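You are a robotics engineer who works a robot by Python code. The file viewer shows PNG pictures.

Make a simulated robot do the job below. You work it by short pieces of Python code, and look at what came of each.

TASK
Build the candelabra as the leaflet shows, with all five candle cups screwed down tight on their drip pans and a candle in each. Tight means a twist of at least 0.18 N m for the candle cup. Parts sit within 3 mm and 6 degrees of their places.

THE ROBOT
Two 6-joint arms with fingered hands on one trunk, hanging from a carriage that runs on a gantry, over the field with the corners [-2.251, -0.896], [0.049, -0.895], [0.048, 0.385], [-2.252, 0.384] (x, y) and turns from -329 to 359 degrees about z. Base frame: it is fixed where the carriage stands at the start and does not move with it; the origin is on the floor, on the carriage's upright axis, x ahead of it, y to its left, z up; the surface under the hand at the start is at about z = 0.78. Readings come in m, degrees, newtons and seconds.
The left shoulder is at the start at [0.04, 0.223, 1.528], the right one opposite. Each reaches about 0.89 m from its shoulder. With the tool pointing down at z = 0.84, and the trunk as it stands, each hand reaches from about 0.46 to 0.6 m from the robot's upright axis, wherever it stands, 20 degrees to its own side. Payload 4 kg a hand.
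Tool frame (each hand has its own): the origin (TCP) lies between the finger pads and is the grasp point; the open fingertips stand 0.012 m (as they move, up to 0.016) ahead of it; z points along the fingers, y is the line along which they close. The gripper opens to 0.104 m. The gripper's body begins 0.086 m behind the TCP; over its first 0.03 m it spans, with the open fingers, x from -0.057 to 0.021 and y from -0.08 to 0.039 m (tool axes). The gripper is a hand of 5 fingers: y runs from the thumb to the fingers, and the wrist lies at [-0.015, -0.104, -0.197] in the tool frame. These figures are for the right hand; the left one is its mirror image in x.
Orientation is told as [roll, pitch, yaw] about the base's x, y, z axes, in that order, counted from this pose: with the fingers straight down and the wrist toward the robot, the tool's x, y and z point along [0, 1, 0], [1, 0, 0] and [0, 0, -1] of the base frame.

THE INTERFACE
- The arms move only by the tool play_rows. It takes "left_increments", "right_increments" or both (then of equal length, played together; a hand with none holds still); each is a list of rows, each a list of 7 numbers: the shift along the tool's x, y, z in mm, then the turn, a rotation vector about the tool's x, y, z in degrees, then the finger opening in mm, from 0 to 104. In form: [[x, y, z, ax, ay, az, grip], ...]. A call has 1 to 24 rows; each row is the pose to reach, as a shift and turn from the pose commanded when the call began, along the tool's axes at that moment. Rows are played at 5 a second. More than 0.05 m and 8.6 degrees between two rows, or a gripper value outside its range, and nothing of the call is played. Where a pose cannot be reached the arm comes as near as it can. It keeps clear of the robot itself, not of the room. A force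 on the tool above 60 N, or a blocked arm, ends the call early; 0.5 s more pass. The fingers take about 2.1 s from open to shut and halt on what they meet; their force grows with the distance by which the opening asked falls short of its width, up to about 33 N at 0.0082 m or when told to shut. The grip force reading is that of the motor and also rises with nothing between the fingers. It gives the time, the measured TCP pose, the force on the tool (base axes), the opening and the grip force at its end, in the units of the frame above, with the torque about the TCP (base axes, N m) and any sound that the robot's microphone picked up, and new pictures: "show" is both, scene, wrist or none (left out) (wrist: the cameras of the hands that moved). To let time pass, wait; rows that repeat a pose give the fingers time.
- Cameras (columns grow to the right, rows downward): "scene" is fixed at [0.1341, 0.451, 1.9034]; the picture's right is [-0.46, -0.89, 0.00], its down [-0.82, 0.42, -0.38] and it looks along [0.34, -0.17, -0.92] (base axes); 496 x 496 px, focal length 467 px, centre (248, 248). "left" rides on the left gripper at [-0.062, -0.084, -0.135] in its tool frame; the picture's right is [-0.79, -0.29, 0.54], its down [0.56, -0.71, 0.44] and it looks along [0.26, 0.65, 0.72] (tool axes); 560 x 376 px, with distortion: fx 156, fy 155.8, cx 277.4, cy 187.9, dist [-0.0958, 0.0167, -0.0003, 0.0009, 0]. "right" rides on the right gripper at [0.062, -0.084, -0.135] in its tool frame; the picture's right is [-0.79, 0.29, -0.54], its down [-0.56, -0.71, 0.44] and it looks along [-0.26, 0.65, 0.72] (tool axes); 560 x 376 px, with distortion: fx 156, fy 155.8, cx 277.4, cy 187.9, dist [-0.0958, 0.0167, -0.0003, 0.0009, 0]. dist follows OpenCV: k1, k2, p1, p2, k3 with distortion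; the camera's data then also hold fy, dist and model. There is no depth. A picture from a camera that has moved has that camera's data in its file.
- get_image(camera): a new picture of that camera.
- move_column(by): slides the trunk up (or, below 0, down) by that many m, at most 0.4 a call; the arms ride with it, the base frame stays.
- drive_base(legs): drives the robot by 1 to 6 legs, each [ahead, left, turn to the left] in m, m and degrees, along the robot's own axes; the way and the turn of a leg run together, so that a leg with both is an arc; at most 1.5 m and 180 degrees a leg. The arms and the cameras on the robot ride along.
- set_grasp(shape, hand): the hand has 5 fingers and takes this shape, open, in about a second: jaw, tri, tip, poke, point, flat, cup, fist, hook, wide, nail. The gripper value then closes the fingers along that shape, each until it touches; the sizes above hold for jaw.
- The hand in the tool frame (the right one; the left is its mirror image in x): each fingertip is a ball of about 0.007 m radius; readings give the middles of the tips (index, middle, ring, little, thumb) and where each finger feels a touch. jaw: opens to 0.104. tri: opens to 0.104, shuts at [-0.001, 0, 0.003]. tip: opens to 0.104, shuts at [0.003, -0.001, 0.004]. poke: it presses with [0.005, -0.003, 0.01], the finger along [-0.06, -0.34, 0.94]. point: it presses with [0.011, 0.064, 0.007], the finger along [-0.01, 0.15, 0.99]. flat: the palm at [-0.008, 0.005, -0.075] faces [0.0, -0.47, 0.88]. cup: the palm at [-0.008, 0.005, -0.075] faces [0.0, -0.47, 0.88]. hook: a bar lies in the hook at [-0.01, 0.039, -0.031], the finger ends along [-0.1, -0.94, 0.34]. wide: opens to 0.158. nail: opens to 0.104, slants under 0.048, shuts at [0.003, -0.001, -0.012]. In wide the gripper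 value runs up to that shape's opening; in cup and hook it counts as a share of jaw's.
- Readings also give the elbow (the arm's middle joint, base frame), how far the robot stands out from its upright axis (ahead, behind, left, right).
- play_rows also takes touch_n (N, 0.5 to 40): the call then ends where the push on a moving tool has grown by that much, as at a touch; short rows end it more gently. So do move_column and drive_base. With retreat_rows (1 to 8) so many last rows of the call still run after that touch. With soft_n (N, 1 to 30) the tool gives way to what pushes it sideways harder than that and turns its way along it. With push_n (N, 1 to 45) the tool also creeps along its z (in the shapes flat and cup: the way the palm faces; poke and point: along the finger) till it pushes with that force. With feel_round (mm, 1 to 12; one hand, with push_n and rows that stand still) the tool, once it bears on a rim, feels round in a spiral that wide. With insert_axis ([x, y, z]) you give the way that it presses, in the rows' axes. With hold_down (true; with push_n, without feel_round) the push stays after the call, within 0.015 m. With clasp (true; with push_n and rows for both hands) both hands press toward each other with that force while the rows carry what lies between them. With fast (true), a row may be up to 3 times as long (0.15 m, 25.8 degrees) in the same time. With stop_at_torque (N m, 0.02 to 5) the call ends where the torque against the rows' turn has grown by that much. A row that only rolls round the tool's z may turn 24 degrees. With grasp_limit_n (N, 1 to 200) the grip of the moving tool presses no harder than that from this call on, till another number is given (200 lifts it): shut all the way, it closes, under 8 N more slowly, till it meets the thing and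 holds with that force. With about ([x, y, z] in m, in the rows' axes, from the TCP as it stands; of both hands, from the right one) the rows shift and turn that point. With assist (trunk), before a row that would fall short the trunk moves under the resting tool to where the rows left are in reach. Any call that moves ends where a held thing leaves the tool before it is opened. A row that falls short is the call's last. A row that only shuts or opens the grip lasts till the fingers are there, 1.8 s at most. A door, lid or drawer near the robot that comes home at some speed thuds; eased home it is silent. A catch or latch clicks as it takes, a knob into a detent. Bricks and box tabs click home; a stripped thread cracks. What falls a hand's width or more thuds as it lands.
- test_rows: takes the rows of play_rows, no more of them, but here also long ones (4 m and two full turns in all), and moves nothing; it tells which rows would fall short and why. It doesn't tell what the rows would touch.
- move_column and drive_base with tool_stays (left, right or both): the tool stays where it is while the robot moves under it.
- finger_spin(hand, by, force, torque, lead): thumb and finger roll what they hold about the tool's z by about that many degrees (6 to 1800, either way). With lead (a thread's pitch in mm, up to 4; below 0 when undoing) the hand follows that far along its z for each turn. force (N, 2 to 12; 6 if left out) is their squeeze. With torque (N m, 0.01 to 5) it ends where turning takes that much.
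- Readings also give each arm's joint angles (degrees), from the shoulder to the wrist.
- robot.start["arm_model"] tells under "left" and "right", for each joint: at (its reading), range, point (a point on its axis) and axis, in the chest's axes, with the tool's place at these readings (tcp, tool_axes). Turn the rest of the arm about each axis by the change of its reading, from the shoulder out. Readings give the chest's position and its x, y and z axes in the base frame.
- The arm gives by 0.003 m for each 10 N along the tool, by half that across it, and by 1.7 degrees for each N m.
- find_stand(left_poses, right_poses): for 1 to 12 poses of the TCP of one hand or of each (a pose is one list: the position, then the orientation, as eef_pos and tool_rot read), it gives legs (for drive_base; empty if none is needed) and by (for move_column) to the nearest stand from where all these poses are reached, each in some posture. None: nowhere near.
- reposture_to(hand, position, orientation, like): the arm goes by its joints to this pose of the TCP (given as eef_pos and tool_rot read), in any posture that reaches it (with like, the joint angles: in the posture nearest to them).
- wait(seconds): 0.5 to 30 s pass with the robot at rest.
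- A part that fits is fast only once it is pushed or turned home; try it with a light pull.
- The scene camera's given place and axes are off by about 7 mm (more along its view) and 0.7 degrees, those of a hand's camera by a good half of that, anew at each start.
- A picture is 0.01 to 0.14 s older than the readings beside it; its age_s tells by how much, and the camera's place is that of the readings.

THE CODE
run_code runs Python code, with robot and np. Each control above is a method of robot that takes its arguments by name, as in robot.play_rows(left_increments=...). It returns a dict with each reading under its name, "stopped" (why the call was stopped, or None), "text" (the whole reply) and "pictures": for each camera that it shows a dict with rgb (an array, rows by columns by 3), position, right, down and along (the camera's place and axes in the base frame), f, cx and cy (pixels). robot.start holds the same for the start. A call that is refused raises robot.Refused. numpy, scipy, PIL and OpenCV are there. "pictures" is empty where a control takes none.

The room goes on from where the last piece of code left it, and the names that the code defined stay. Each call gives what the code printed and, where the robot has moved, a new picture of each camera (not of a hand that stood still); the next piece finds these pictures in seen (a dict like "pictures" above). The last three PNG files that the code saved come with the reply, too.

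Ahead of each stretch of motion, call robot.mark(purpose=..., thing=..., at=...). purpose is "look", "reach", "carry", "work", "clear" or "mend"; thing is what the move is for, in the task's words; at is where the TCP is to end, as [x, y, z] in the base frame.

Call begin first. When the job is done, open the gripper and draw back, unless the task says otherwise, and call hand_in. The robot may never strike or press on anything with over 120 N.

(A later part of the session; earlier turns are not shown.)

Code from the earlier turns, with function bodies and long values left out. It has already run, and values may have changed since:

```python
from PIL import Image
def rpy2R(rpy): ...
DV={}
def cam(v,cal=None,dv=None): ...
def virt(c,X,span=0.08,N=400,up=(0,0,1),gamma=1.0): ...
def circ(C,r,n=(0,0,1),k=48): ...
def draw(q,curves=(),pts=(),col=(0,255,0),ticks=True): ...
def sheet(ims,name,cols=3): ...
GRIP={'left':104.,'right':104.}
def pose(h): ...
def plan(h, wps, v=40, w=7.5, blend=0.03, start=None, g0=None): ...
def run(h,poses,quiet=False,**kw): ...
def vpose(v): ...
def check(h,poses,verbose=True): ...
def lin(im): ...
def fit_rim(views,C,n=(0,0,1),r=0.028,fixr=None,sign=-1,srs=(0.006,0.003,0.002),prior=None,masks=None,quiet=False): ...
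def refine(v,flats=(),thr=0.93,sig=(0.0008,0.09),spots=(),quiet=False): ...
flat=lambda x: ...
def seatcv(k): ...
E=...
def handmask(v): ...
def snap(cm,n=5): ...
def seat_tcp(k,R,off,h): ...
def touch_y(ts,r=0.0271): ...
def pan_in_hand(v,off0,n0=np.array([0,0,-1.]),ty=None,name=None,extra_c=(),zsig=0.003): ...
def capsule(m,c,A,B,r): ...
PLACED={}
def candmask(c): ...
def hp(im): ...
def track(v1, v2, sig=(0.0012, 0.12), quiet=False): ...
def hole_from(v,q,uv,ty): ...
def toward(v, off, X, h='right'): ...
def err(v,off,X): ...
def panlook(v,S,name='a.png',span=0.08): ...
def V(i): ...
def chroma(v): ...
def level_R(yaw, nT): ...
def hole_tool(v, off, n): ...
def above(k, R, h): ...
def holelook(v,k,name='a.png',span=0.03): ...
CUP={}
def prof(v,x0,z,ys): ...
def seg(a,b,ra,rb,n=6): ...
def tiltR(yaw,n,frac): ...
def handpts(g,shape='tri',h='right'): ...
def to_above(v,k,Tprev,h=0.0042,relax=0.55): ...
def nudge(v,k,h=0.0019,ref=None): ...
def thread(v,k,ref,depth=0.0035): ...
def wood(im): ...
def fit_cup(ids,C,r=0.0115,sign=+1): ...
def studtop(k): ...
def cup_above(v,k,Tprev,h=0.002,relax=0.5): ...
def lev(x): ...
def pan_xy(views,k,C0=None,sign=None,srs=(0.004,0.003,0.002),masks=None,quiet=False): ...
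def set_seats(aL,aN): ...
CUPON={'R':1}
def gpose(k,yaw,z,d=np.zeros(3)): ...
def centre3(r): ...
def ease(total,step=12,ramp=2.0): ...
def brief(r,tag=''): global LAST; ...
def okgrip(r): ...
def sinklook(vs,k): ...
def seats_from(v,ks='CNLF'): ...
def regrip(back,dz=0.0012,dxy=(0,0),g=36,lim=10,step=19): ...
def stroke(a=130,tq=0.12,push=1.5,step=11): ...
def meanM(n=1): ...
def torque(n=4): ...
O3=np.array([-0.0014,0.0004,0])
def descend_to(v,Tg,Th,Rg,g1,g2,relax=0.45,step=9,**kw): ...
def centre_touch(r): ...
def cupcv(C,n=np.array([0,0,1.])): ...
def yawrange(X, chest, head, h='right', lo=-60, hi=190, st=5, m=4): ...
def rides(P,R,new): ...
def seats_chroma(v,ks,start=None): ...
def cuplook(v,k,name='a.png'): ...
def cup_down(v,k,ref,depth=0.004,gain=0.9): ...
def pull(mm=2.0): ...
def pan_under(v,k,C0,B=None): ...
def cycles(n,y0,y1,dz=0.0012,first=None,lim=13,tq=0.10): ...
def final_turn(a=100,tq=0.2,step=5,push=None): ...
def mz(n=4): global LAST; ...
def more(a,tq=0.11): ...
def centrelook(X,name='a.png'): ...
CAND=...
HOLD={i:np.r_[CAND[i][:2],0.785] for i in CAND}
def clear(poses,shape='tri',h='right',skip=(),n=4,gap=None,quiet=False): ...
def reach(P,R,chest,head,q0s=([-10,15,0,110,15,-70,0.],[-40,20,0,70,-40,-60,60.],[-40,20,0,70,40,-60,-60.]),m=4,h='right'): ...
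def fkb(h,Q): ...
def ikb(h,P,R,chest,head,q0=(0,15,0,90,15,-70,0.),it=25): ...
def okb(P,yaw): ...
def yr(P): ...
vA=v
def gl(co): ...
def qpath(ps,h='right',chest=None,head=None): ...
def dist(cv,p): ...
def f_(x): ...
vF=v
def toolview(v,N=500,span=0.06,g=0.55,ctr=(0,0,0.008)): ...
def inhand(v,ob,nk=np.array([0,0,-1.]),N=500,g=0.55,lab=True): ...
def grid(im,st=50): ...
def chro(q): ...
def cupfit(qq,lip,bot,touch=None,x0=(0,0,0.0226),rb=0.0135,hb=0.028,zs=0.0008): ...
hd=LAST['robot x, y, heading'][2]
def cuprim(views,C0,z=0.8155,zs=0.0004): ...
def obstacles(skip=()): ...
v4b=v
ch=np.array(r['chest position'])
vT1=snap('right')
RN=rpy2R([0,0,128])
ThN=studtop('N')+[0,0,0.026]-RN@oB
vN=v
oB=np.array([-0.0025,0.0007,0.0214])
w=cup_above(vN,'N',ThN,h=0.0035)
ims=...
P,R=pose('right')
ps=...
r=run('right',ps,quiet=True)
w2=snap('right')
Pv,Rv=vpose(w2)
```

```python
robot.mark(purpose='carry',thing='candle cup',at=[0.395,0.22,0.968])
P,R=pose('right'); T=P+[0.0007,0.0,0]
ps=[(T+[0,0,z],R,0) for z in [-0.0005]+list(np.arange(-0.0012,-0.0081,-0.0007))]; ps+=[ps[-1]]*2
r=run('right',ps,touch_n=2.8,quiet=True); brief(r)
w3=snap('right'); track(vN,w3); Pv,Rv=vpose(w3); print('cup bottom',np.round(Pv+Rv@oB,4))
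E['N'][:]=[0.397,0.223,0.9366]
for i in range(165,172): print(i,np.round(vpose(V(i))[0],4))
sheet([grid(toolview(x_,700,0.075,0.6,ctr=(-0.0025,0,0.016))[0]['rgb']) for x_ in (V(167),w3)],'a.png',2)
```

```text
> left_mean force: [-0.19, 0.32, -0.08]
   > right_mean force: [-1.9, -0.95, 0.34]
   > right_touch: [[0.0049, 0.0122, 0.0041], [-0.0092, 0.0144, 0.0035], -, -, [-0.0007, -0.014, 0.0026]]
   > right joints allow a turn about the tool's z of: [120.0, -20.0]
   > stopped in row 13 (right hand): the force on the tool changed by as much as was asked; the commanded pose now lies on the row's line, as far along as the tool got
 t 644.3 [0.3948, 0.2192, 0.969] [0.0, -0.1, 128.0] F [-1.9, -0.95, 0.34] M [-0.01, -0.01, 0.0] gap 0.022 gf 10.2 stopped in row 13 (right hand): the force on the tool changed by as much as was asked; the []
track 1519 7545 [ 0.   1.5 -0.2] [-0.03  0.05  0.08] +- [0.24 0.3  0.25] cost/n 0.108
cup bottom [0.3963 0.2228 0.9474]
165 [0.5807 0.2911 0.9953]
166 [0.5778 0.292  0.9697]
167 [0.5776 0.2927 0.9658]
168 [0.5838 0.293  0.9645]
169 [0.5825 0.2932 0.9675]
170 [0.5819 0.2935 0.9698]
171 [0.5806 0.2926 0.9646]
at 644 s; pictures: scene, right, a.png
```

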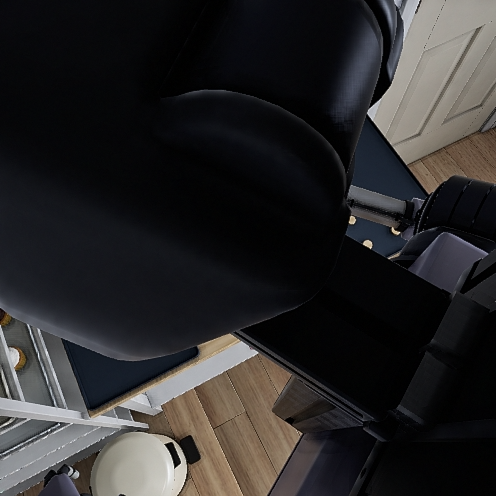

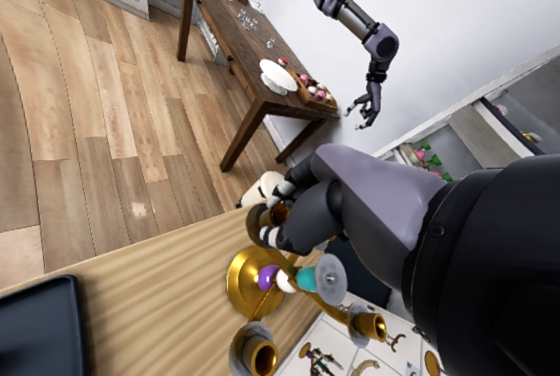

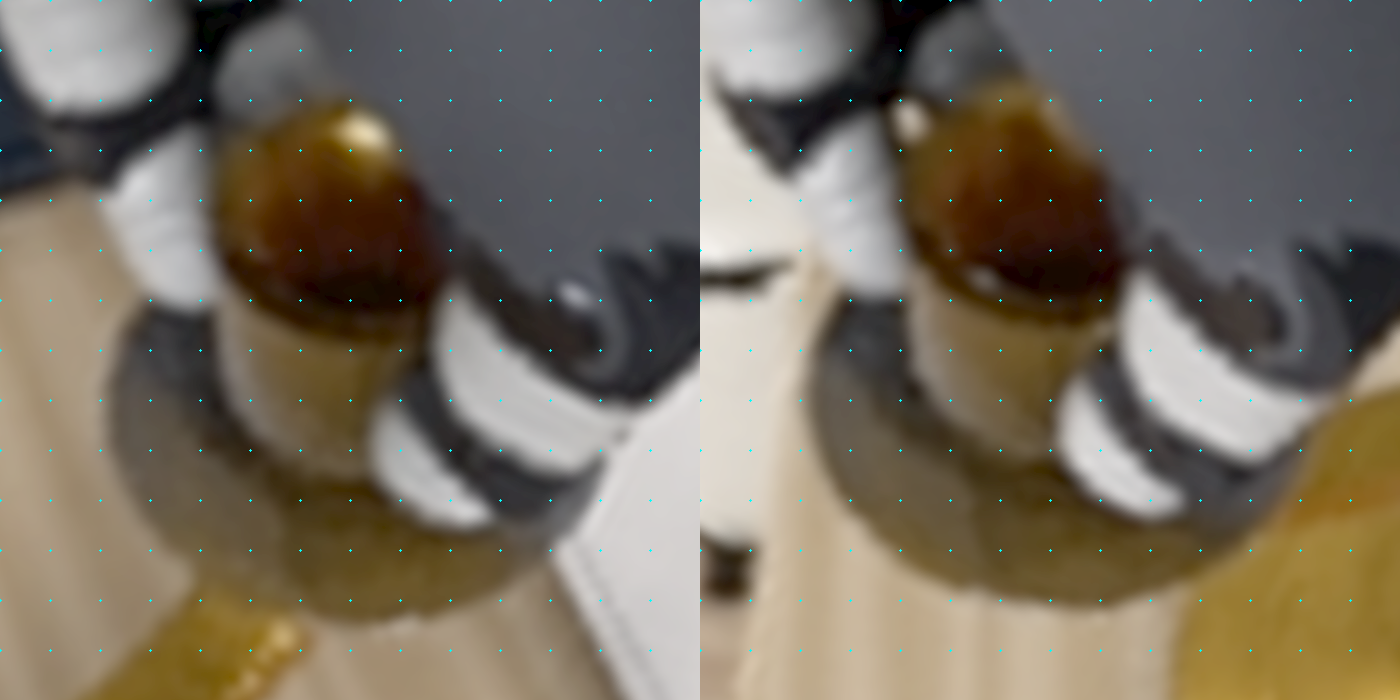

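```python
AB=[-0.0024,0.0005,0]
print(yawrange([0.396,0.222,0.967],ch,hd,st=2))
robot.mark(purpose='work',thing='candle cup',at=[0.396,0.222,0.966])
r=stroke(114,tq=0.12,push=2,step=10)
w3=snap('right'); refine(w3); err(w3,oB,studtop('N'))
r=pull(7)
w4=snap('right'); refine(w4); err(w4,oB,studtop('N'))
X=E['N']+[0,0,0.02]
sheet([draw(virt(cam(x),X,0.08,600,gamma=0.55),[circ(E['N']+[0,0,0.0075],0.028)]+cupcv(E['N']+[0,0,0.0393])) for x in (w3,w4)],'a.png',2)
```

```text
(9, 149)
turn   t 647.8 [0.3955, 0.2246, 0.9669] [0.3, 0.0, 14.3] F [-0.93, -0.21, 1.35] M [-0.01, 0.03, 0.01] gap 0.0229 gf 10.4  []
      [[0.0051, 0.0121, 0.0032], [-0.0091, 0.0124, 0.003], None, None, [-0.001, -0.0138, 0.0028]]
refined 17 [ 0.6 -0.3 -0.9] [-0.01  0.05 -0.03] rms 0.09
error mm [ 0.31 -0.87 -2.49]
pull   t 649.1 [0.396, 0.224, 0.9709] [0.3, -0.1, 14.4] F [2.61, 0.58, -2.81] M [-0.02, 0.01, 0.02] gap 0.0215 gf 9.7  []
refined 18 [ 1.1 -0.2 -0.1] [ 0.02  0.   -0.04] rms 0.08
error mm [ 1.45 -1.34  2.29]
at 649 s; pictures: scene, right, a.png
```

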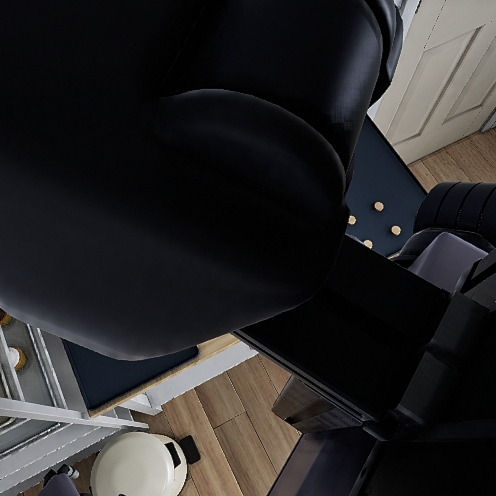

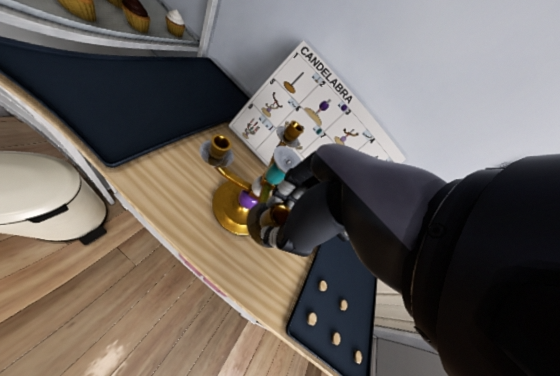

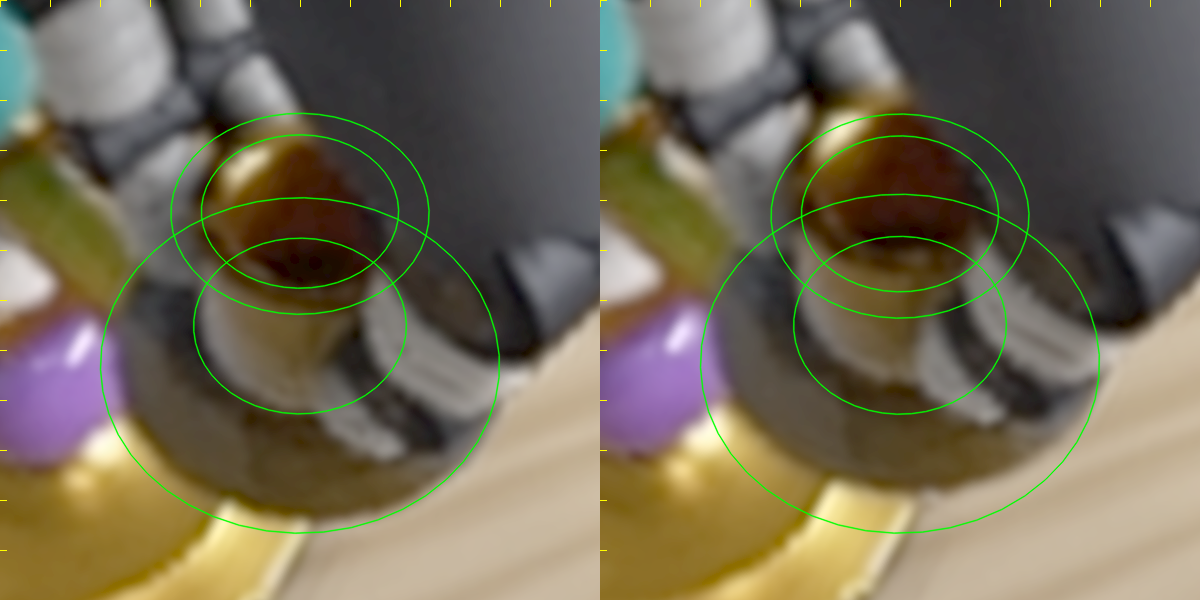

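```python
AB=[-0.0012,0.0008,0]; HELD=[]; CUPON['N']=1; E['N'][:2]=[0.3968,0.2215]
Pv,Rv=vpose(w4); dxy=(E['N']-(Pv+Rv@np.array(AB)))[:2]+np.array([0.0011,0.0003]); print(dxy)
clear([(gpose('N',y,0.966)[0],rpy2R([0,0,y]),36) for y in range(10,146,10)],skip=('cupN',))
def regrip(back,dz=0.0012,dxy=(0,0),g=36,lim=10,step=19):
    P,R=pose('right'); d=R.T@np.array([dxy[0],dxy[1],dz])*1000; a=ease(-back,step,1.5)
    rows=[[0,0,0,0,0,0,g],[*d,0,0,-3,g]]+[[*d,0,0,x,g] for x in a[1:]]+[[*d,0,0,-back,g-3],[*d,0,0,-back,0],[*d,0,0,-back,0]]
    if abs(a[1]+3)>23: rows.insert(2,[*d,0,0,(a[1]-3)/2,g])
    rows=[[round(float(x),3) for x in row] for row in rows]
    r=robot.play_rows(right_increments=rows,show='none',grasp_limit_n=lim,about=AB); GRIP['right']=0
    if r['right_grasp_force']<0.7*lim and not r['stopped']: r=robot.wait(seconds=0.5)
    brief(r,'regrip'); print('     ',r.get('right_touch')); return r
print(cycles(3,143,14,dz=0.0012,first=(dxy[0],dxy[1],-0.0035),lim=13,tq=0.10))
v,q=centrelook(E['N']+[0,0,0.0385])
```

```text
[-0.00031185 -0.00101824]
clear: ['panN 10 @1 [-10, 25, 4]', 'armN 21 @2 [-10, 25, 4]', 'panC 33 @0 [10, 30, -12]', 'stem 43 @7 [-46, 28, -45]']
regrip t 654.6 [0.3958, 0.2205, 0.9693] [-0.1, 0.1, 142.5] F [-0.07, 0.3, -0.09] M [0.02, 0.02, 0.02] gap 0.0219 gf 9.7  []
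      [[0.006, 0.0108, 0.0036], [-0.0078, 0.0073, 0.004], None, None, [-0.0004, -0.0172, 0.0026]]
turn   t 658.2 [0.397, 0.2225, 0.9681] [0.0, -0.4, 13.7] F [3.0, -1.55, 2.34] M [0.01, -0.12, 0.05] gap 0.0201 gf 13.3  []
      [[0.0062, 0.0105, 0.0037], [-0.0081, 0.0084, 0.0039], None, None, [0.0021, -0.0165, 0.0031]]
regrip t 663.9 [0.3961, 0.2217, 0.9664] [0.1, 0.0, 143.0] F [-0.35, -0.18, 0.01] M [-0.03, 0.0, 0.0] gap 0.0257 gf 10.0  []
      [[0.0056, 0.0146, 0.0031], [-0.0093, 0.0137, 0.0036], None, None, [-0.0007, -0.0127, 0.0023]]
turn   t 667.6 [0.3957, 0.2232, 0.9664] [0.2, -0.1, 13.9] F [-0.89, -0.02, 1.32] M [0.05, -0.04, 0.01] gap 0.0239 gf 13.2  []
      [[0.0049, 0.0125, 0.0042], [-0.0095, 0.0136, 0.0025], None, None, [0.0001, -0.014, 0.0022]]
regrip t 672.3 [0.3952, 0.2224, 0.9675] [-0.1, -0.1, 142.7] F [0.54, 0.04, -0.13] M [0.04, 0.01, -0.02] gap 0.0264 gf 13.0  []
      [[0.0043, 0.015, 0.0032], [-0.0072, 0.016, 0.0024], None, None, [0.0002, -0.012, 0.001]]
turn   t 675.6 [0.3943, 0.2237, 0.967] [0.4, -0.2, 14.2] F [-0.89, -0.39, 1.09] M [0.0, 0.0, 0.01] gap 0.0257 gf 12.8  []
      [[0.0043, 0.0147, 0.0026], [-0.0065, 0.0163, 0.0025], None, None, [0.0007, -0.0119, 0.0016]]
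(387.2, 'go on')
refined 17 [-0.2 -0.6 -2.3] [-0.12  0.1   0.01] rms 0.07
[0.39408982 0.22309337 0.96473933] drawn cup in tool [ -2.2   2.2 -10.4]
at 676 s; pictures: scene, right, a.png
```

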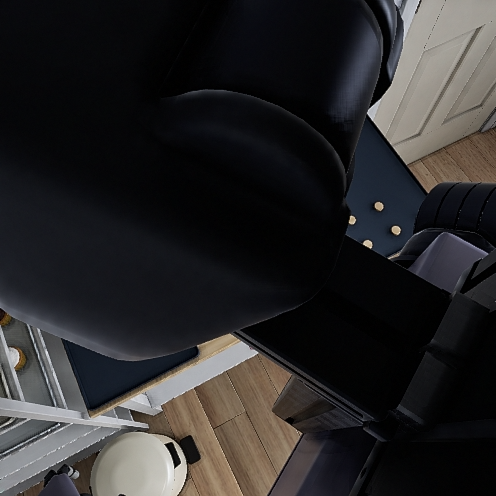

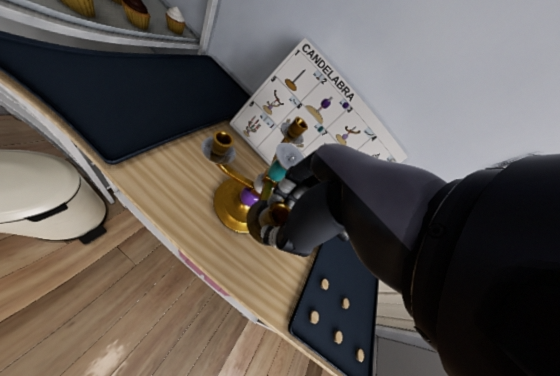

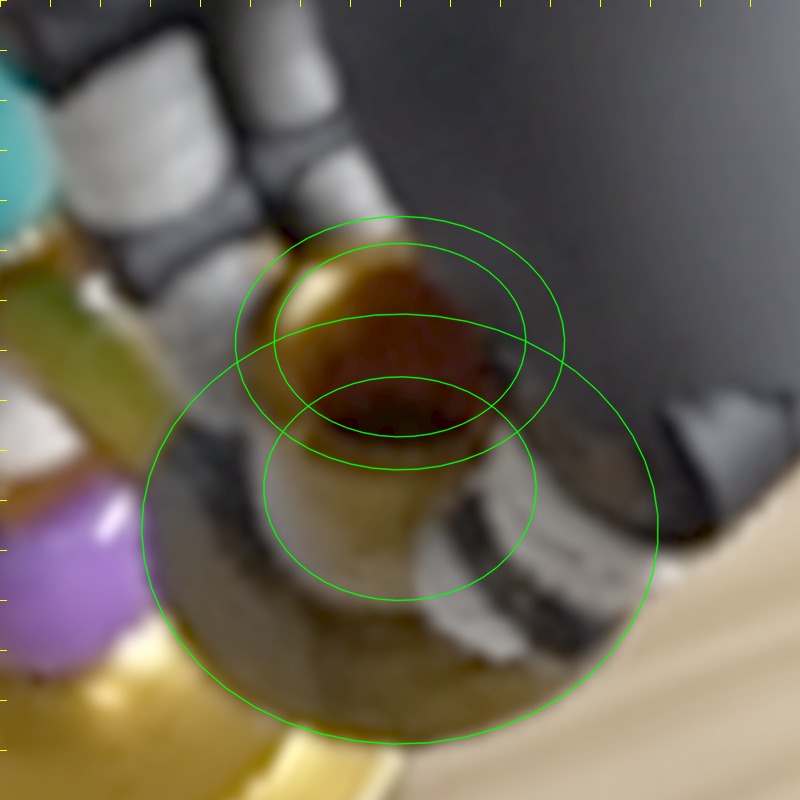

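```python
print(cycles(6,143,14,dz=0.0011,first=(0.0003,0,0.0012),lim=13,tq=0.10))
v,q=centrelook(E['N']+[0,0,0.0368])
```

```text
regrip t 680.3 [0.3954, 0.2225, 0.9673] [0.1, -0.4, 142.6] F [-0.06, -0.12, 0.2] M [0.02, 0.01, 0.01] gap 0.0227 gf 9.7  []
      [[0.0063, 0.0132, 0.0039], [-0.0081, 0.0135, 0.0035], None, None, [-0.0006, -0.0154, 0.0028]]
turn   t 683.7 [0.3939, 0.225, 0.965] [0.3, 0.0, 13.8] F [-0.35, -0.3, 1.22] M [0.02, -0.04, 0.03] gap 0.0227 gf 13.0  []
      [[0.0047, 0.0126, 0.0023], [-0.0095, 0.0129, 0.004], None, None, [-0.0025, -0.014, 0.0027]]
regrip t 688.4 [0.3958, 0.2218, 0.9634] [0.1, -0.1, 143.1] F [0.22, 0.22, 0.13] M [-0.01, 0.0, 0.02] gap 0.024 gf 10.0  []
      [[0.0037, 0.0135, 0.0019], [-0.008, 0.0139, 0.0037], None, None, [-0.0001, -0.0139, 0.0029]]
turn   t 691.9 [0.3928, 0.2243, 0.9629] [-0.1, 0.0, 14.0] F [-0.32, -0.14, 1.7] M [0.0, -0.05, 0.01] gap 0.0225 gf 13.3  []
      [[0.0041, 0.0144, 0.0037], [-0.0069, 0.0146, 0.0037], None, None, [-0.0006, -0.0137, 0.0024]]
regrip t 696.6 [0.3952, 0.2223, 0.9622] [0.0, 0.0, 143.0] F [-0.03, -0.25, 0.09] M [0.04, 0.02, -0.05] gap 0.0265 gf 11.5  []
      [[0.006, 0.014, 0.0021], [-0.008, 0.0133, 0.0024], None, None, [0.0001, -0.0135, 0.0027]]
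turn   t 700.0 [0.3937, 0.2254, 0.9607] [-0.1, 0.1, 14.2] F [0.15, 0.23, 1.56] M [0.01, -0.06, 0.01] gap 0.0243 gf 13.2  []
      [[0.0047, 0.0131, 0.0036], [-0.0086, 0.0131, 0.0031], None, None, [-0.0018, -0.0147, 0.0017]]
regrip t 704.9 [0.3953, 0.2228, 0.9596] [-0.2, 0.0, 142.9] F [0.15, -0.09, -0.07] M [0.01, -0.01, -0.02] gap 0.0228 gf 12.9  []
      [[0.0035, 0.0141, 0.0035], [-0.0071, 0.0147, 0.0041], None, None, [0.0005, -0.0132, 0.0025]]
turn   t 708.5 [0.3949, 0.2256, 0.9575] [0.2, 0.0, 13.7] F [-0.96, -0.22, 1.07] M [-0.03, -0.03, 0.1] gap 0.0224 gf 13.2  []
      [[0.0041, 0.0146, 0.0041], [-0.0067, 0.0152, 0.002], None, None, [-0.0002, -0.0134, 0.0033]]
regrip t 713.6 [0.3938, 0.2233, 0.9605] [-0.2, 0.1, 143.0] F [-0.2, -0.09, -0.18] M [0.02, 0.03, 0.03] gap 0.022 gf 9.4  []
      [[0.006, 0.0114, 0.0041], [-0.0082, 0.0108, 0.0045], None, None, [0.0005, -0.0174, 0.0033]]
turn   t 717.0 [0.3964, 0.2246, 0.9563] [0.4, -0.5, 17.6] F [1.5, 1.1, 0.1] M [-0.04, -0.04, 0.13] gap 0.0218 gf 13.3 stopped in row 14 (right hand): the torque grew by the amount asked; the commanded pose is []
      [[0.005, 0.0115, 0.003], [-0.0091, 0.012, 0.0043], None, None, [-0.001, -0.015, 0.0027]]
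(641.6999999999999, 'stopped')
refined 18 [-0.2  0.2 -0.5] [-0.03  0.02  0.05] rms 0.07
[0.39620435 0.22480642 0.95580793] drawn cup in tool [ -3.2  -0.3 -17.6]
at 717 s; pictures: scene, right, a.png
```

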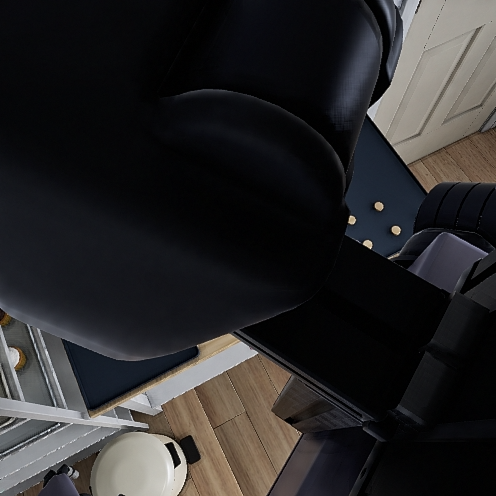

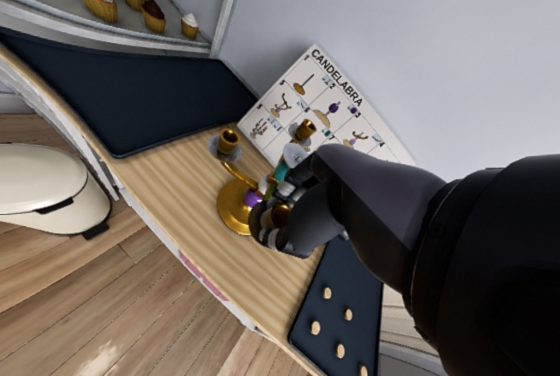

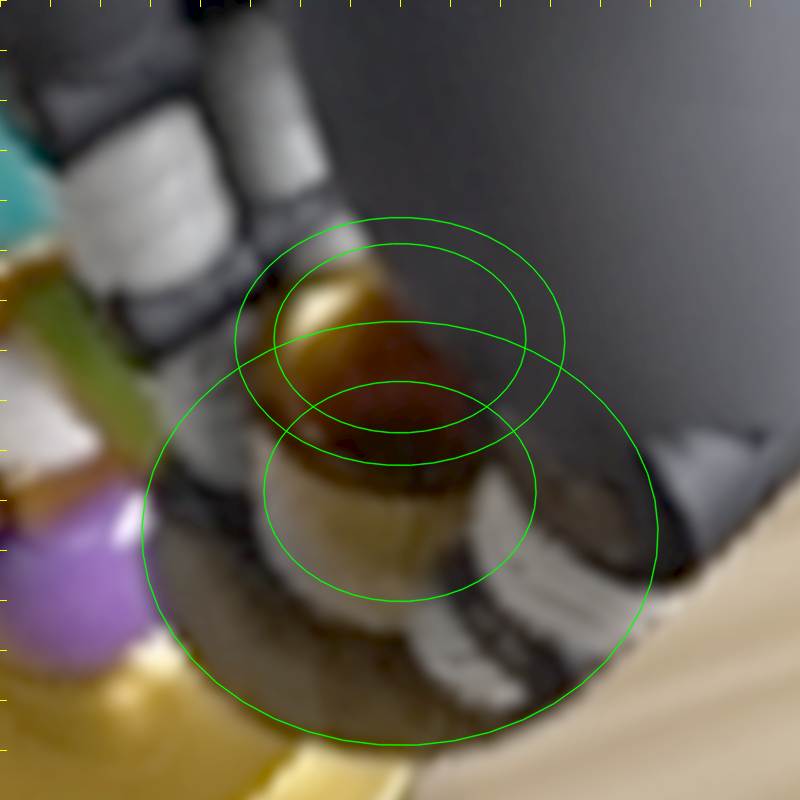

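```python
r=regrip(62,dz=0.0045,dxy=(-0.001,0.0003),lim=21)
if okgrip(r):
    m0=r['right_moment'][2]
    r=final_turn(58,tq=0.25,step=3); t_=mz(2)
v,q=centrelook(E['N']+[0,0,0.0368])
```

```text
regrip t 721.2 [0.3951, 0.2242, 0.9618] [-0.2, -0.4, 79.4] F [0.15, -0.39, 0.22] M [0.02, 0.0, -0.03] gap 0.0223 gf 15.9  []
      [[0.0042, 0.0144, 0.0034], [-0.0073, 0.0137, 0.0041], None, None, [-0.0007, -0.0128, 0.0031]]
final  t 725.2 [0.3934, 0.2253, 0.961] [0.2, -0.6, 56.9] F [-0.9, 2.3, -0.2] M [0.0, 0.0, 0.23] gap 0.0191 gf 20.9 stopped in row 10 (right hand): the torque grew by the amount asked; the commanded pose is []
      [[0.0037, 0.0148, 0.005], [-0.0077, 0.0134, 0.0038], None, None, [-0.0008, -0.0133, 0.003]]
   > right_touch: [[0.0037, 0.0148, 0.005], [-0.0077, 0.0134, 0.0038], -, -, [-0.0008, -0.0133, 0.003]]
   > right joints allow a turn about the tool's z of: [40.0, -90.0]
   > stopped in row 10 (right hand): the torque grew by the amount asked; the commanded pose is now the measured one
twist about the cup 0.198 [0.2, 0.2] F [-0.5  2.   0.2]
refined 1 [ 0.3 -0.4  0.2] [ 0.01 -0.01 -0.05] rms 0.06
[0.39365002 0.22468561 0.96125756] drawn cup in tool [ -4.3  -0.8 -12.2]
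at 726 s; pictures: scene, right, a.png
```

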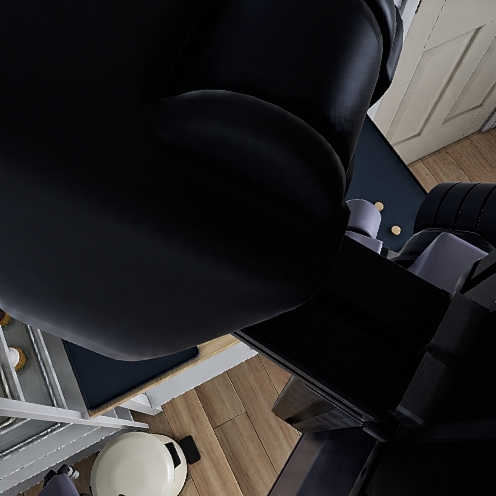

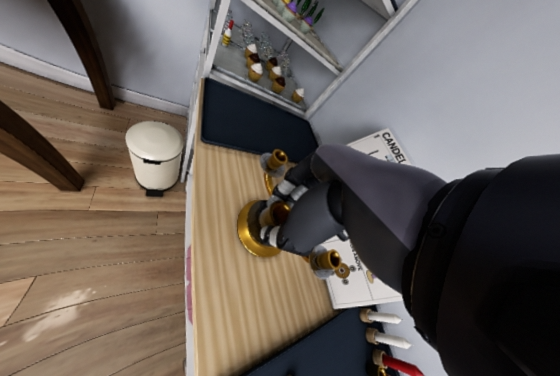

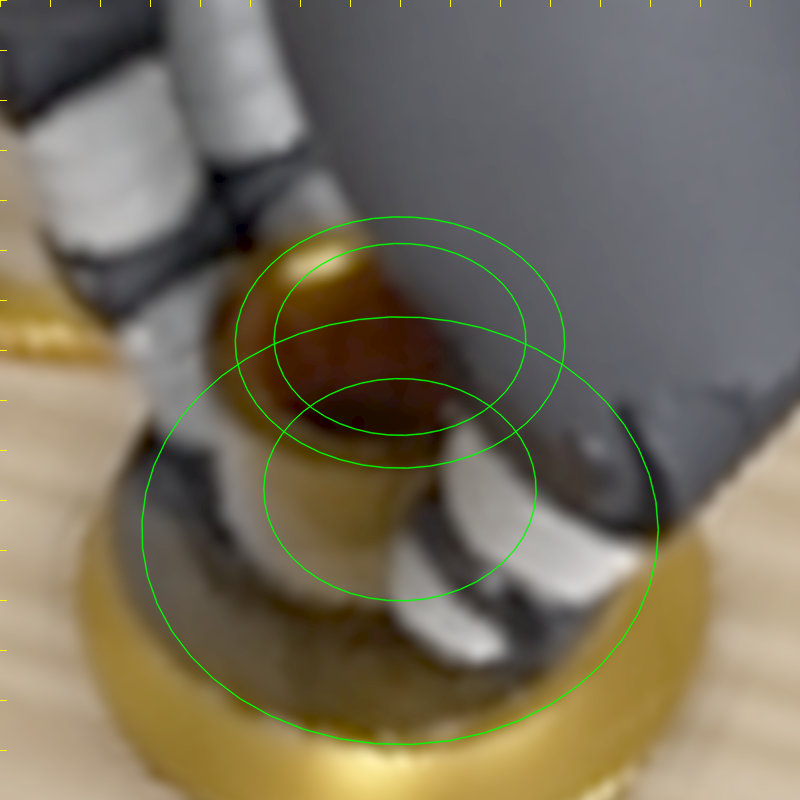

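```python
P,R=pose('right'); d=R.T@np.array([-0.2,0.8,0.0])
rows=[[*np.round(d*min(1,(i+1)/3),2),0,0,1.5*(i+1),0] for i in range(12)]; rows+=[rows[-1]]
r=robot.play_rows(right_increments=rows,show='none',stop_at_torque=0.075,about=AB); brief(r); print(r['right_touch']); t_=mz(2)
```

```text
t 729.3 [0.3934, 0.2273, 0.9622] [0.1, -0.6, 47.5] F [0.3, 0.1, -0.3] M [0.01, 0.01, 0.24] gap 0.0191 gf 21.0 stopped in row 8 (right hand): the torque grew by the amount asked; the commanded pose is  []
[[0.0059, 0.0138, 0.004], [-0.0081, 0.0134, 0.0041], None, None, [0.0002, -0.0147, 0.003]]
twist about the cup 0.275 [0.26, 0.29] F [ 0.2  0.2 -0.1]
at 730 s; pictures: scene, right
```

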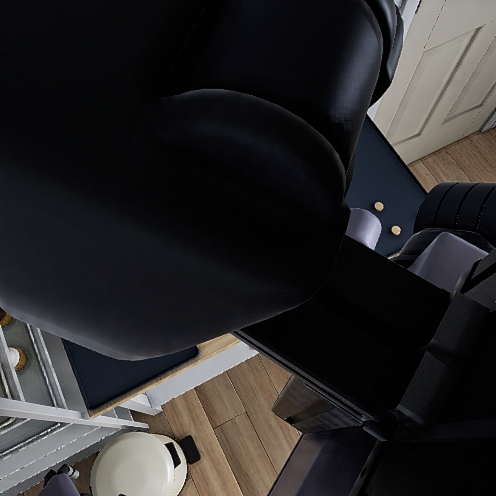

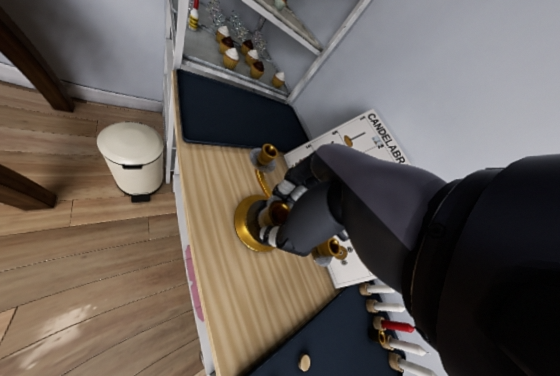

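```python
PLACED['N']=0.037; E['N'][:2]=[0.395,0.226]; E['F'][:2]=[0.5823,0.2866]
def candcv(c,X,r=0.010,z0=0.805,zs=0.8745,zt=0.8845):
    d=np.array(X)[:2]-c['position'][:2]; s_=np.array([d[1],-d[0],0])/np.linalg.norm(d); B=np.r_[X[:2],0]
    return [np.array([B+s_*r*k+[0,0,z0],B+s_*r*k+[0,0,zs],B+[0,0,zt]]) for k in (1,-1)]+[circ(B+[0,0,zs],r),circ(B+[0,0,z0],0.016)]
ims=[]
for x_ in (v4b,vT1):
    for i in (1,2,3,4):
        q=virt(cam(x_),CAND[i]-[0,0,0.045],0.11,400,gamma=0.7); ims.append(draw(q,candcv(q,CAND[i])))
sheet(ims,'a.png',4)
```

```text
at 730 s; pictures: a.png
```

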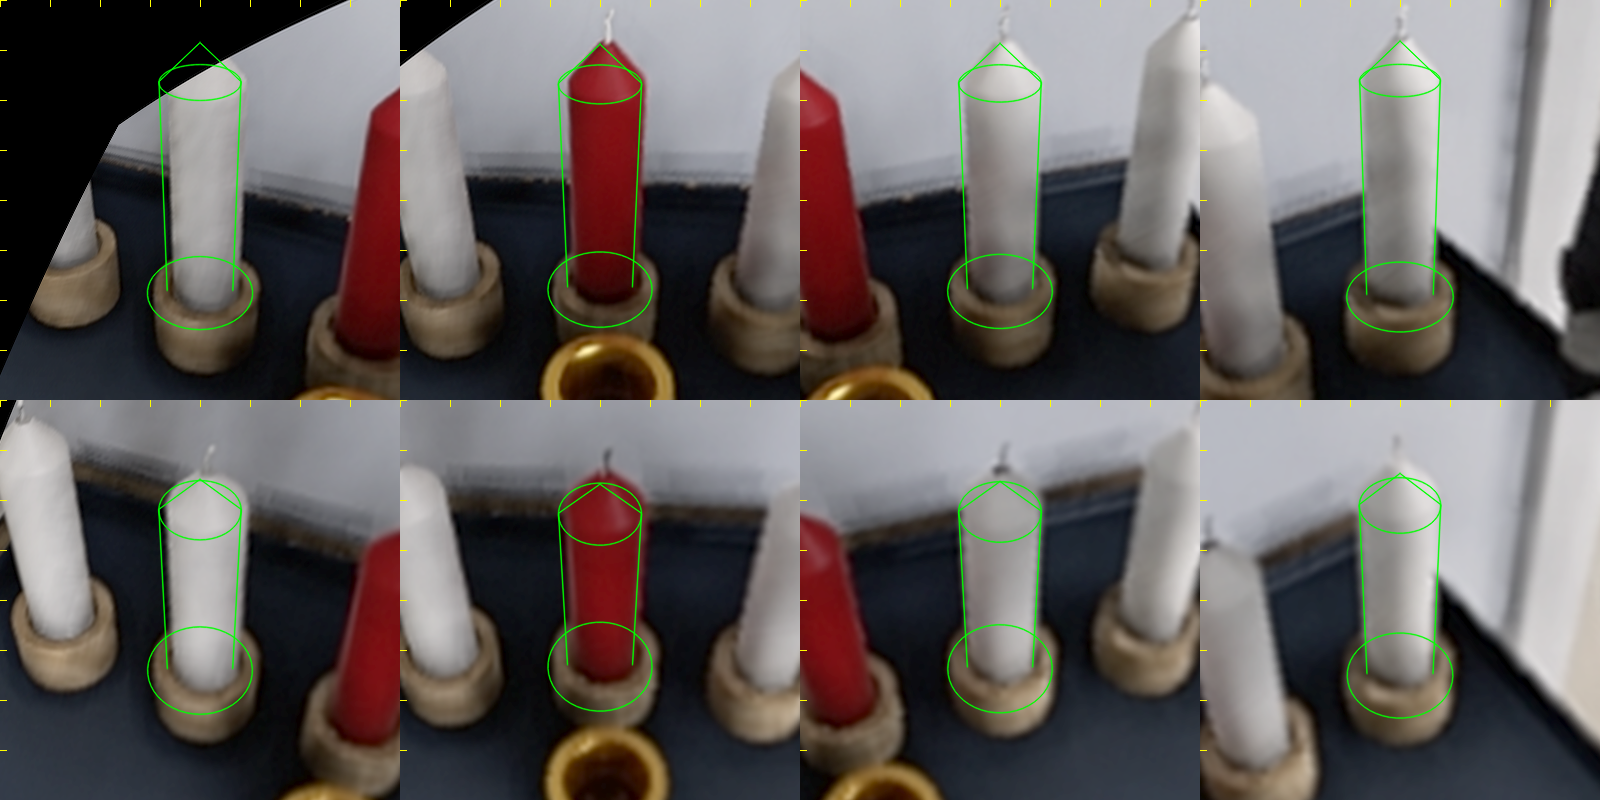

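```python
for i,y in enumerate((-0.0228,-0.0716,-0.1207,-0.1693,-0.218)): CAND[i]=np.array([0.7505,y,0.886]); HOLD[i]=np.r_[0.7505,y,0.785]
for yaw in (-80,-85,-90,-95,-100):
    R=rpy2R([0,0,yaw]); T=CUP[3]-[0,0,0.008]-R@O3
    print(yaw,end=' '); clear([(T+[0,0,z],R,41) for z in np.arange(0,0.17,0.005)],skip=('c3',),n=5)
    for cz in (1.35,1.335):
        Q,ok=ikb('right',np.array([T,T+[0,0,0.04]]),R,np.r_[ch[:2],cz],hd); print('   ',cz,np.round(Q).tolist(),ok)
```

```text
-80 clear: ['k3 7 @5 [11, 40, -35]', 'h3 10 @0 [9, 30, -4]', 'h2 15 @0 [9, 28, 4]', 'k2 15 @0 [11, 26, -79]', 'leaflet 17 @4 [66, -94, -146]']
    1.35 [[16.0, 38.0, 0.0, 46.0, -1.0, -69.0, 96.0], [11.0, 41.0, 0.0, 58.0, 4.0, -78.0, 96.0]] [ True  True]
    1.335 [[14.0, 39.0, 0.0, 51.0, 1.0, -73.0, 96.0], [10.0, 43.0, 0.0, 61.0, 6.0, -80.0, 97.0]] [ True  True]
-85 clear: ['k3 9 @5 [11, 40, -35]', 'h3 11 @0 [9, 30, -4]', 'k1 16 @0 [0, -41, -72]', 'h2 17 @0 [9, 28, 4]', 'k2 18 @0 [11, 26, -79]']
    1.35 [[19.0, 37.0, 0.0, 41.0, -2.0, -71.0, 99.0], [14.0, 40.0, 0.0, 54.0, 3.0, -80.0, 99.0]] [ True  True]
    1.335 [[17.0, 38.0, 0.0, 47.0, -0.0, -74.0, 99.0], [13.0, 42.0, 0.0, 58.0, 4.0, -82.0, 99.0]] [ True  True]
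-90 clear: ['k3 12 @4 [11, 36, -46]', 'k1 13 @0 [0, -41, -72]', 'h3 13 @0 [9, 30, -4]', 'h2 19 @0 [9, 28, 4]', 'k2 20 @0 [11, 26, -79]']
    1.35 [[23.0, 36.0, 0.0, 36.0, -4.0, -72.0, 102.0], [17.0, 40.0, 0.0, 50.0, 2.0, -81.0, 102.0]] [ True  True]
    1.335 [[20.0, 37.0, 0.0, 42.0, -1.0, -76.0, 102.0], [16.0, 41.0, 0.0, 54.0, 3.0, -84.0, 102.0]] [ True  True]
-95 clear: ['k1 9 @0 [0, -41, -72]', 'k3 15 @2 [11, 32, -57]', 'h3 15 @0 [9, 28, 4]', 'h1 19 @0 [0, -34, -10]', 'k2 21 @0 [0, 2, -102]']
    1.35 [[28.0, 35.0, 0.0, 30.0, -5.0, -72.0, 105.0], [21.0, 39.0, 0.0, 46.0, 0.0, -83.0, 105.0]] [ True  True]
    1.335 [[24.0, 37.0, 0.0, 37.0, -3.0, -77.0, 105.0], [19.0, 40.0, 0.0, 50.0, 2.0, -86.0, 105.0]] [ True  True]
-100 clear: ['k1 6 @0 [0, -41, -72]', 'wall 15 @0 [66, -94, -146]', 'h1 16 @0 [0, -34, -10]', 'h3 17 @0 [9, 28, 4]', 'k3 17 @0 [11, 29, -68]']
    1.35 [[35.0, 35.0, 0.0, 18.0, -8.0, -69.0, 109.0], [24.0, 38.0, 0.0, 41.0, -1.0, -83.0, 107.0]] [ True  True]
    1.335 [[29.0, 36.0, 0.0, 30.0, -4.0, -76.0, 108.0], [23.0, 39.0, 0.0, 46.0, 1.0, -87.0, 107.0]] [ True  True]
at 730 s; pictures: none, as the robot has not moved
```

```python
P,R=pose('right'); R3=rpy2R([0,0,-88]); T3=CUP[3]-[0,0,0.008]-R3@O3; H3=T3+[0,0,0.04]; dcol=-0.134
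pre=[(P,R,34),(P+[0,0,0.001],R,37),(P+[0,0,0.007],R,42)]
ps2=plan('right',[(P+[0,0,0.036],R,46),(np.array([0.46,0.175,1.0]),rpy2R([0,0,30]),46),(np.array([0.58,0.08,1.0]),rpy2R([0,0,-15]),46),(np.array([0.665,-0.055,0.99]),rpy2R([0,0,-62]),46),(H3-[0,0,dcol],R3,42)],42,8,0.02)
ps2=[(a,b,46 if i<len(ps2)-4 else 42) for i,(a,b,g) in enumerate(ps2)]
ok_=check('right',pre+ps2); clear(ps2[1:]); qpath(ps2)
```

```text
check n=23 margin 8 maxdq 15 min|q6| 50 q2 13..44 rack 0.60 err 0.0000 [ 15.  40.   0.  53.   3. -82. 101.]
clear: ['cupN 21 @0 [0, -30, 3]', 'panC 29 @1 [9, 30, 4]', 'wall 34 @18 [66, -94, -146]', 'stem 39 @1 [9, 30, 4]']
[0.394 0.227 0.978] [ 0. -1. 48.] [-42.  14.   0. 133.  17. -53. -12.] 0.0000
[0.406 0.217 0.998] [ 0. -0. 44.] [-43.  18.   0. 136.  15. -54.  -3.] 0.0000
[0.435 0.195 0.999] [ 0. -0. 37.] [-42.  25.   0. 133.  11. -51.  12.] 0.0000
[0.462 0.174 1.   ] [ 0. -0. 29.] [-42.  31.   0. 130.   8. -50.  26.] 0.0000
[0.483 0.157 1.   ] [ 0.  0. 22.] [-41.  34.   0. 128.   4. -51.  37.] 0.0000
[0.503 0.141 1.   ] [ 0.  0. 14.] [-39.  36.   0. 125.   2. -52.  46.] 0.0000
[0.523 0.125 1.   ] [0. 0. 6.] [-37.  38.   0. 123.   0. -55.  54.] 0.0000
[0.544 0.109 1.   ] [ 0.  0. -1.] [-34.  39.   0. 120.  -0. -58.  61.] 0.0000
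[0.564 0.093 1.   ] [ 0.  0. -9.] [-31.  40.   0. 117.  -0. -62.  67.] 0.0000
[0.583 0.075 1.   ] [  0.   0. -17.] [-28.  41.   0. 114.   0. -65.  72.] 0.0000
[0.597 0.053 0.998] [  0.   0. -24.] [-26.  42.   0. 111.   1. -68.  78.] 0.0000
[0.611 0.031 0.996] [  0.   0. -32.] [-24.  43.   0. 107.   2. -71.  83.] 0.0000
[0.625 0.009 0.995] [  0.   0. -40.] [-21.  44.   0. 103.   4. -74.  87.] 0.0000
[ 0.638 -0.013  0.993] [  0.   0. -47.] [-17.  44.   0.  98.   5. -76.  91.] 0.0000
[ 0.652 -0.035  0.992] [  0.   0. -55.] [-13.  44.   0.  93.   6. -79.  93.] 0.0000
[ 0.666 -0.056  0.99 ] [  0.   0. -63.] [ -8.  44.   0.  86.   7. -81.  96.] 0.0000
[ 0.679 -0.076  0.987] [  0.   0. -70.] [ -2.  43.   0.  78.   6. -82.  97.] 0.0000
[ 0.692 -0.096  0.985] [  0.   0. -78.] [  4.  42.   0.  69.   6. -83.  99.] 0.0000
[ 0.704 -0.115  0.982] [  0.   0. -85.] [ 12.  41.   0.  59.   4. -82. 100.] 0.0000
[ 0.709 -0.123  0.982] [  0.   0. -88.] [ 15.  40.   0.  53.   3. -82. 101.] 0.0000
at 730 s; pictures: none, as the robot has not moved
```

```python
robot.mark(purpose='reach',thing='candle cup',at=[round(float(x),4) for x in T3])
r=run('right',pre+ps2+[ps2[-1]],quiet=True,grasp_limit_n=20); brief(r)
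vT2=snap('right'); refine(vT2)
C3b=cuprim([vT2],CUP[3]); print(CUP[3])
ims=[]
for i in range(5):
    q=virt(cam(vT2),CAND[i]-[0,0,0.04],0.09,400,up=(1,0,0.3),gamma=0.7); ims.append(draw(q,[circ(CAND[i]-[0,0,0.011],0.0097),circ(np.r_[CAND[i][:2],0.805],0.016)],[CAND[i]]))
ims.append(draw(virt(cam(vT2),CUP[3],0.09,400,up=(1,0,0.3),gamma=0.7),cupcv(CUP[3])))
sheet(ims,'a.png',3)
```

```text
> right joints allow a turn about the tool's z of: [20.0, -90.0]
 t 736.4 [0.7047, -0.1268, 0.9769] [-0.1, 0.2, -88.7] F [-0.2, -0.2, 0.3] M [0.03, 0.02, 0.0] gap 0.0425 gf 0.2  []
C [ 0.7066 -0.1246  0.8155] tilt 0.0 to az -174 r 0.0119 [40] med 0.35
C [ 0.7067 -0.1246  0.8155] tilt 0.0 to az -103 r 0.0156 [40] med 0.28
[ 0.70732979 -0.12322498  0.8155    ]
at 736 s; pictures: scene, right, a.png
```

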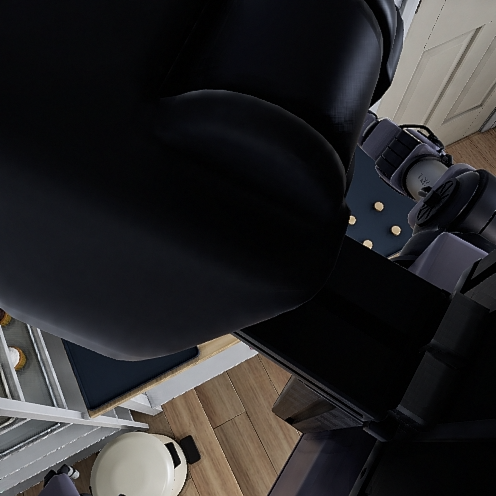

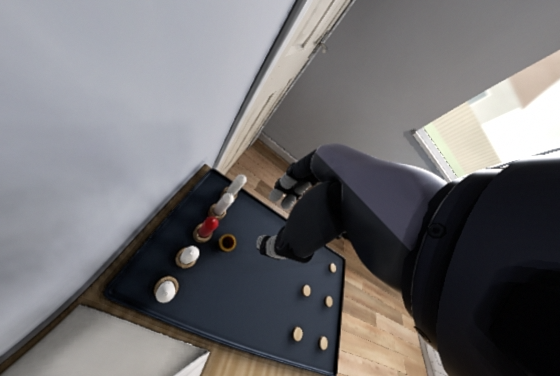

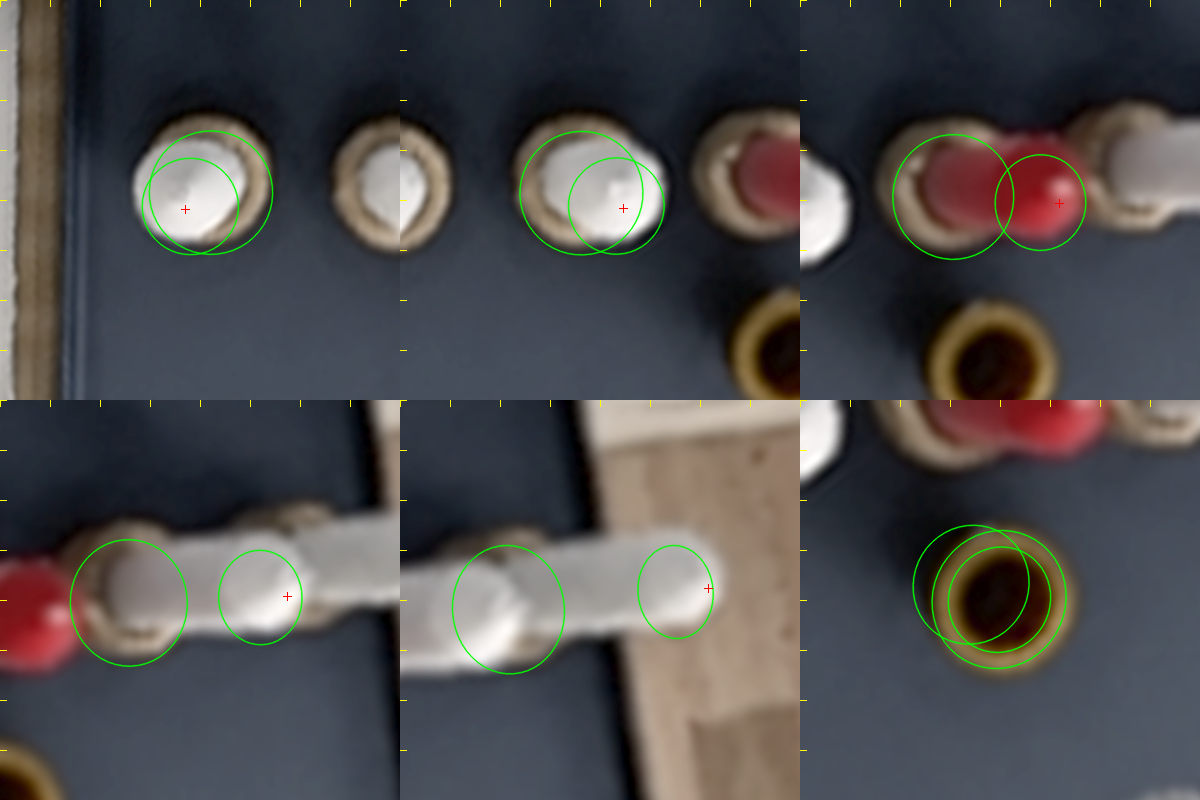

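```python
for i in CAND: CAND[i][0]=0.7535; HOLD[i][0]=0.7535
CUP[3]=np.array([0.7069,-0.1241,0.8155])
P,R=pose('right'); clear([(P-[0,0,z],R,42) for z in np.arange(0,0.135,0.005)],n=5)
r=robot.move_column(by=-0.132,touch_n=4); brief(r); ch=np.array(r['chest position']); print(ch,r['left_eef_pos'])
v3=snap('right'); C3b=cuprim([v3],CUP[3]); Pv,Rv=vpose(v3); print('cup in tool',np.round(Rv.T@(C3b-Pv)*1e3,1))
```

```text
clear: ['k3 18 @26 [11, 40, -35]', 'c3 20 @26 [0, -28, 3]', 'k1 27 @26 [0, -44, -30]', 'leaflet 30 @26 [66, -94, -146]', 'k2 34 @20 [9, 28, 4]']
 t 745.1 [0.7051, -0.1273, 0.8455] [-0.1, 0.2, -88.6] F [0.5, -0.5, 0.7] M [-0.01, 0.0, 0.01] gap 0.0425 gf 0.1  []
[0.0437 0.3438 1.3478] [0.1896, 0.7602, 0.8289]
C [ 0.7061 -0.1245  0.8155] tilt 0.0 to az 123 r 0.0122 [40] med 0.4
C [ 0.706  -0.1246  0.8155] tilt 0.0 to az 42 r 0.0154 [38] med 0.56
cup in tool [ 1.1 -2.6 30. ]
at 745 s; pictures: scene, right, left
```

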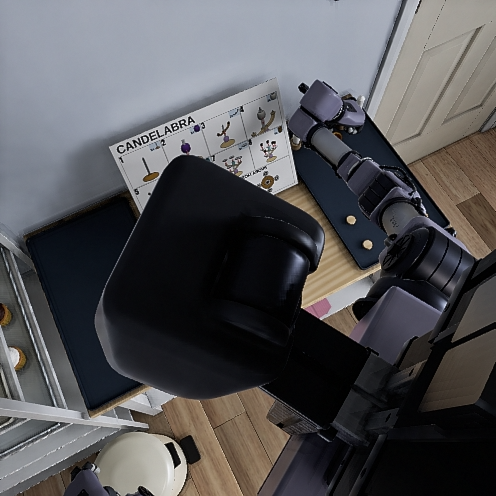

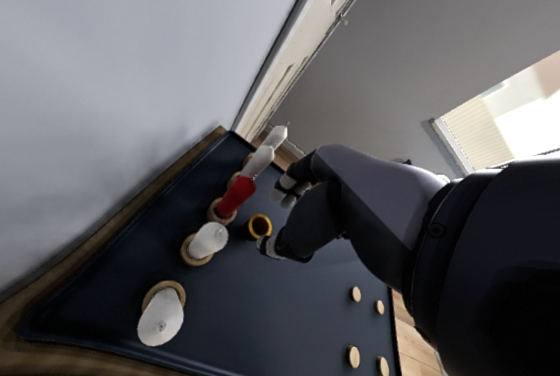

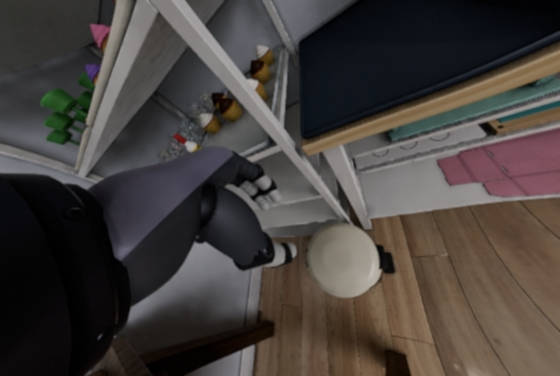

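```python
CUP[3]=C3b.copy(); P,R=pose('right'); T=P+R@np.array([0.0019,-0.0022,0.0378])
robot.mark(purpose='reach',thing='candle cup',at=[round(float(x),4) for x in T])
ps=plan('right',[(T+[0,0,0.018],R,42),(T,R,41)],9,4,0.005); ps+=[ps[-1]]*2; clear(ps,skip=('c3',))
r=run('right',ps,touch_n=3,quiet=True); brief(r)
v=snap('right'); Pv,Rv=vpose(v); print('cup in tool',np.round(Rv.T@(CUP[3]-Pv)*1e3,1)); v3b=v
q=virt(cam(v),CUP[3]-[0,0,0.008],0.08,800,gamma=0.55); Image.fromarray(draw(q,cupcv(CUP[3]))).save('a.png')
```

```text
clear: ['k3 15 @4 [11, 36, -46]', 'h3 16 @5 [9, 30, -4]', 'k1 19 @5 [0, -41, -72]', 'h2 24 @5 [9, 28, 4]']
   > left_mean force: [-0.26, -0.22, 0.02]
   > right_mean force: [0.15, -0.11, -0.23]
   > right joints allow a turn about the tool's z of: [10.0, -90.0]
 t 747.4 [0.7073, -0.123, 0.8086] [-0.1, 0.2, -88.6] F [0.15, -0.11, -0.23] M [0.0, 0.01, 0.01] gap 0.042 gf 0.0  []
cup in tool [-1.3  1.5 -6.9]
at 747 s; pictures: scene, right, a.png
```

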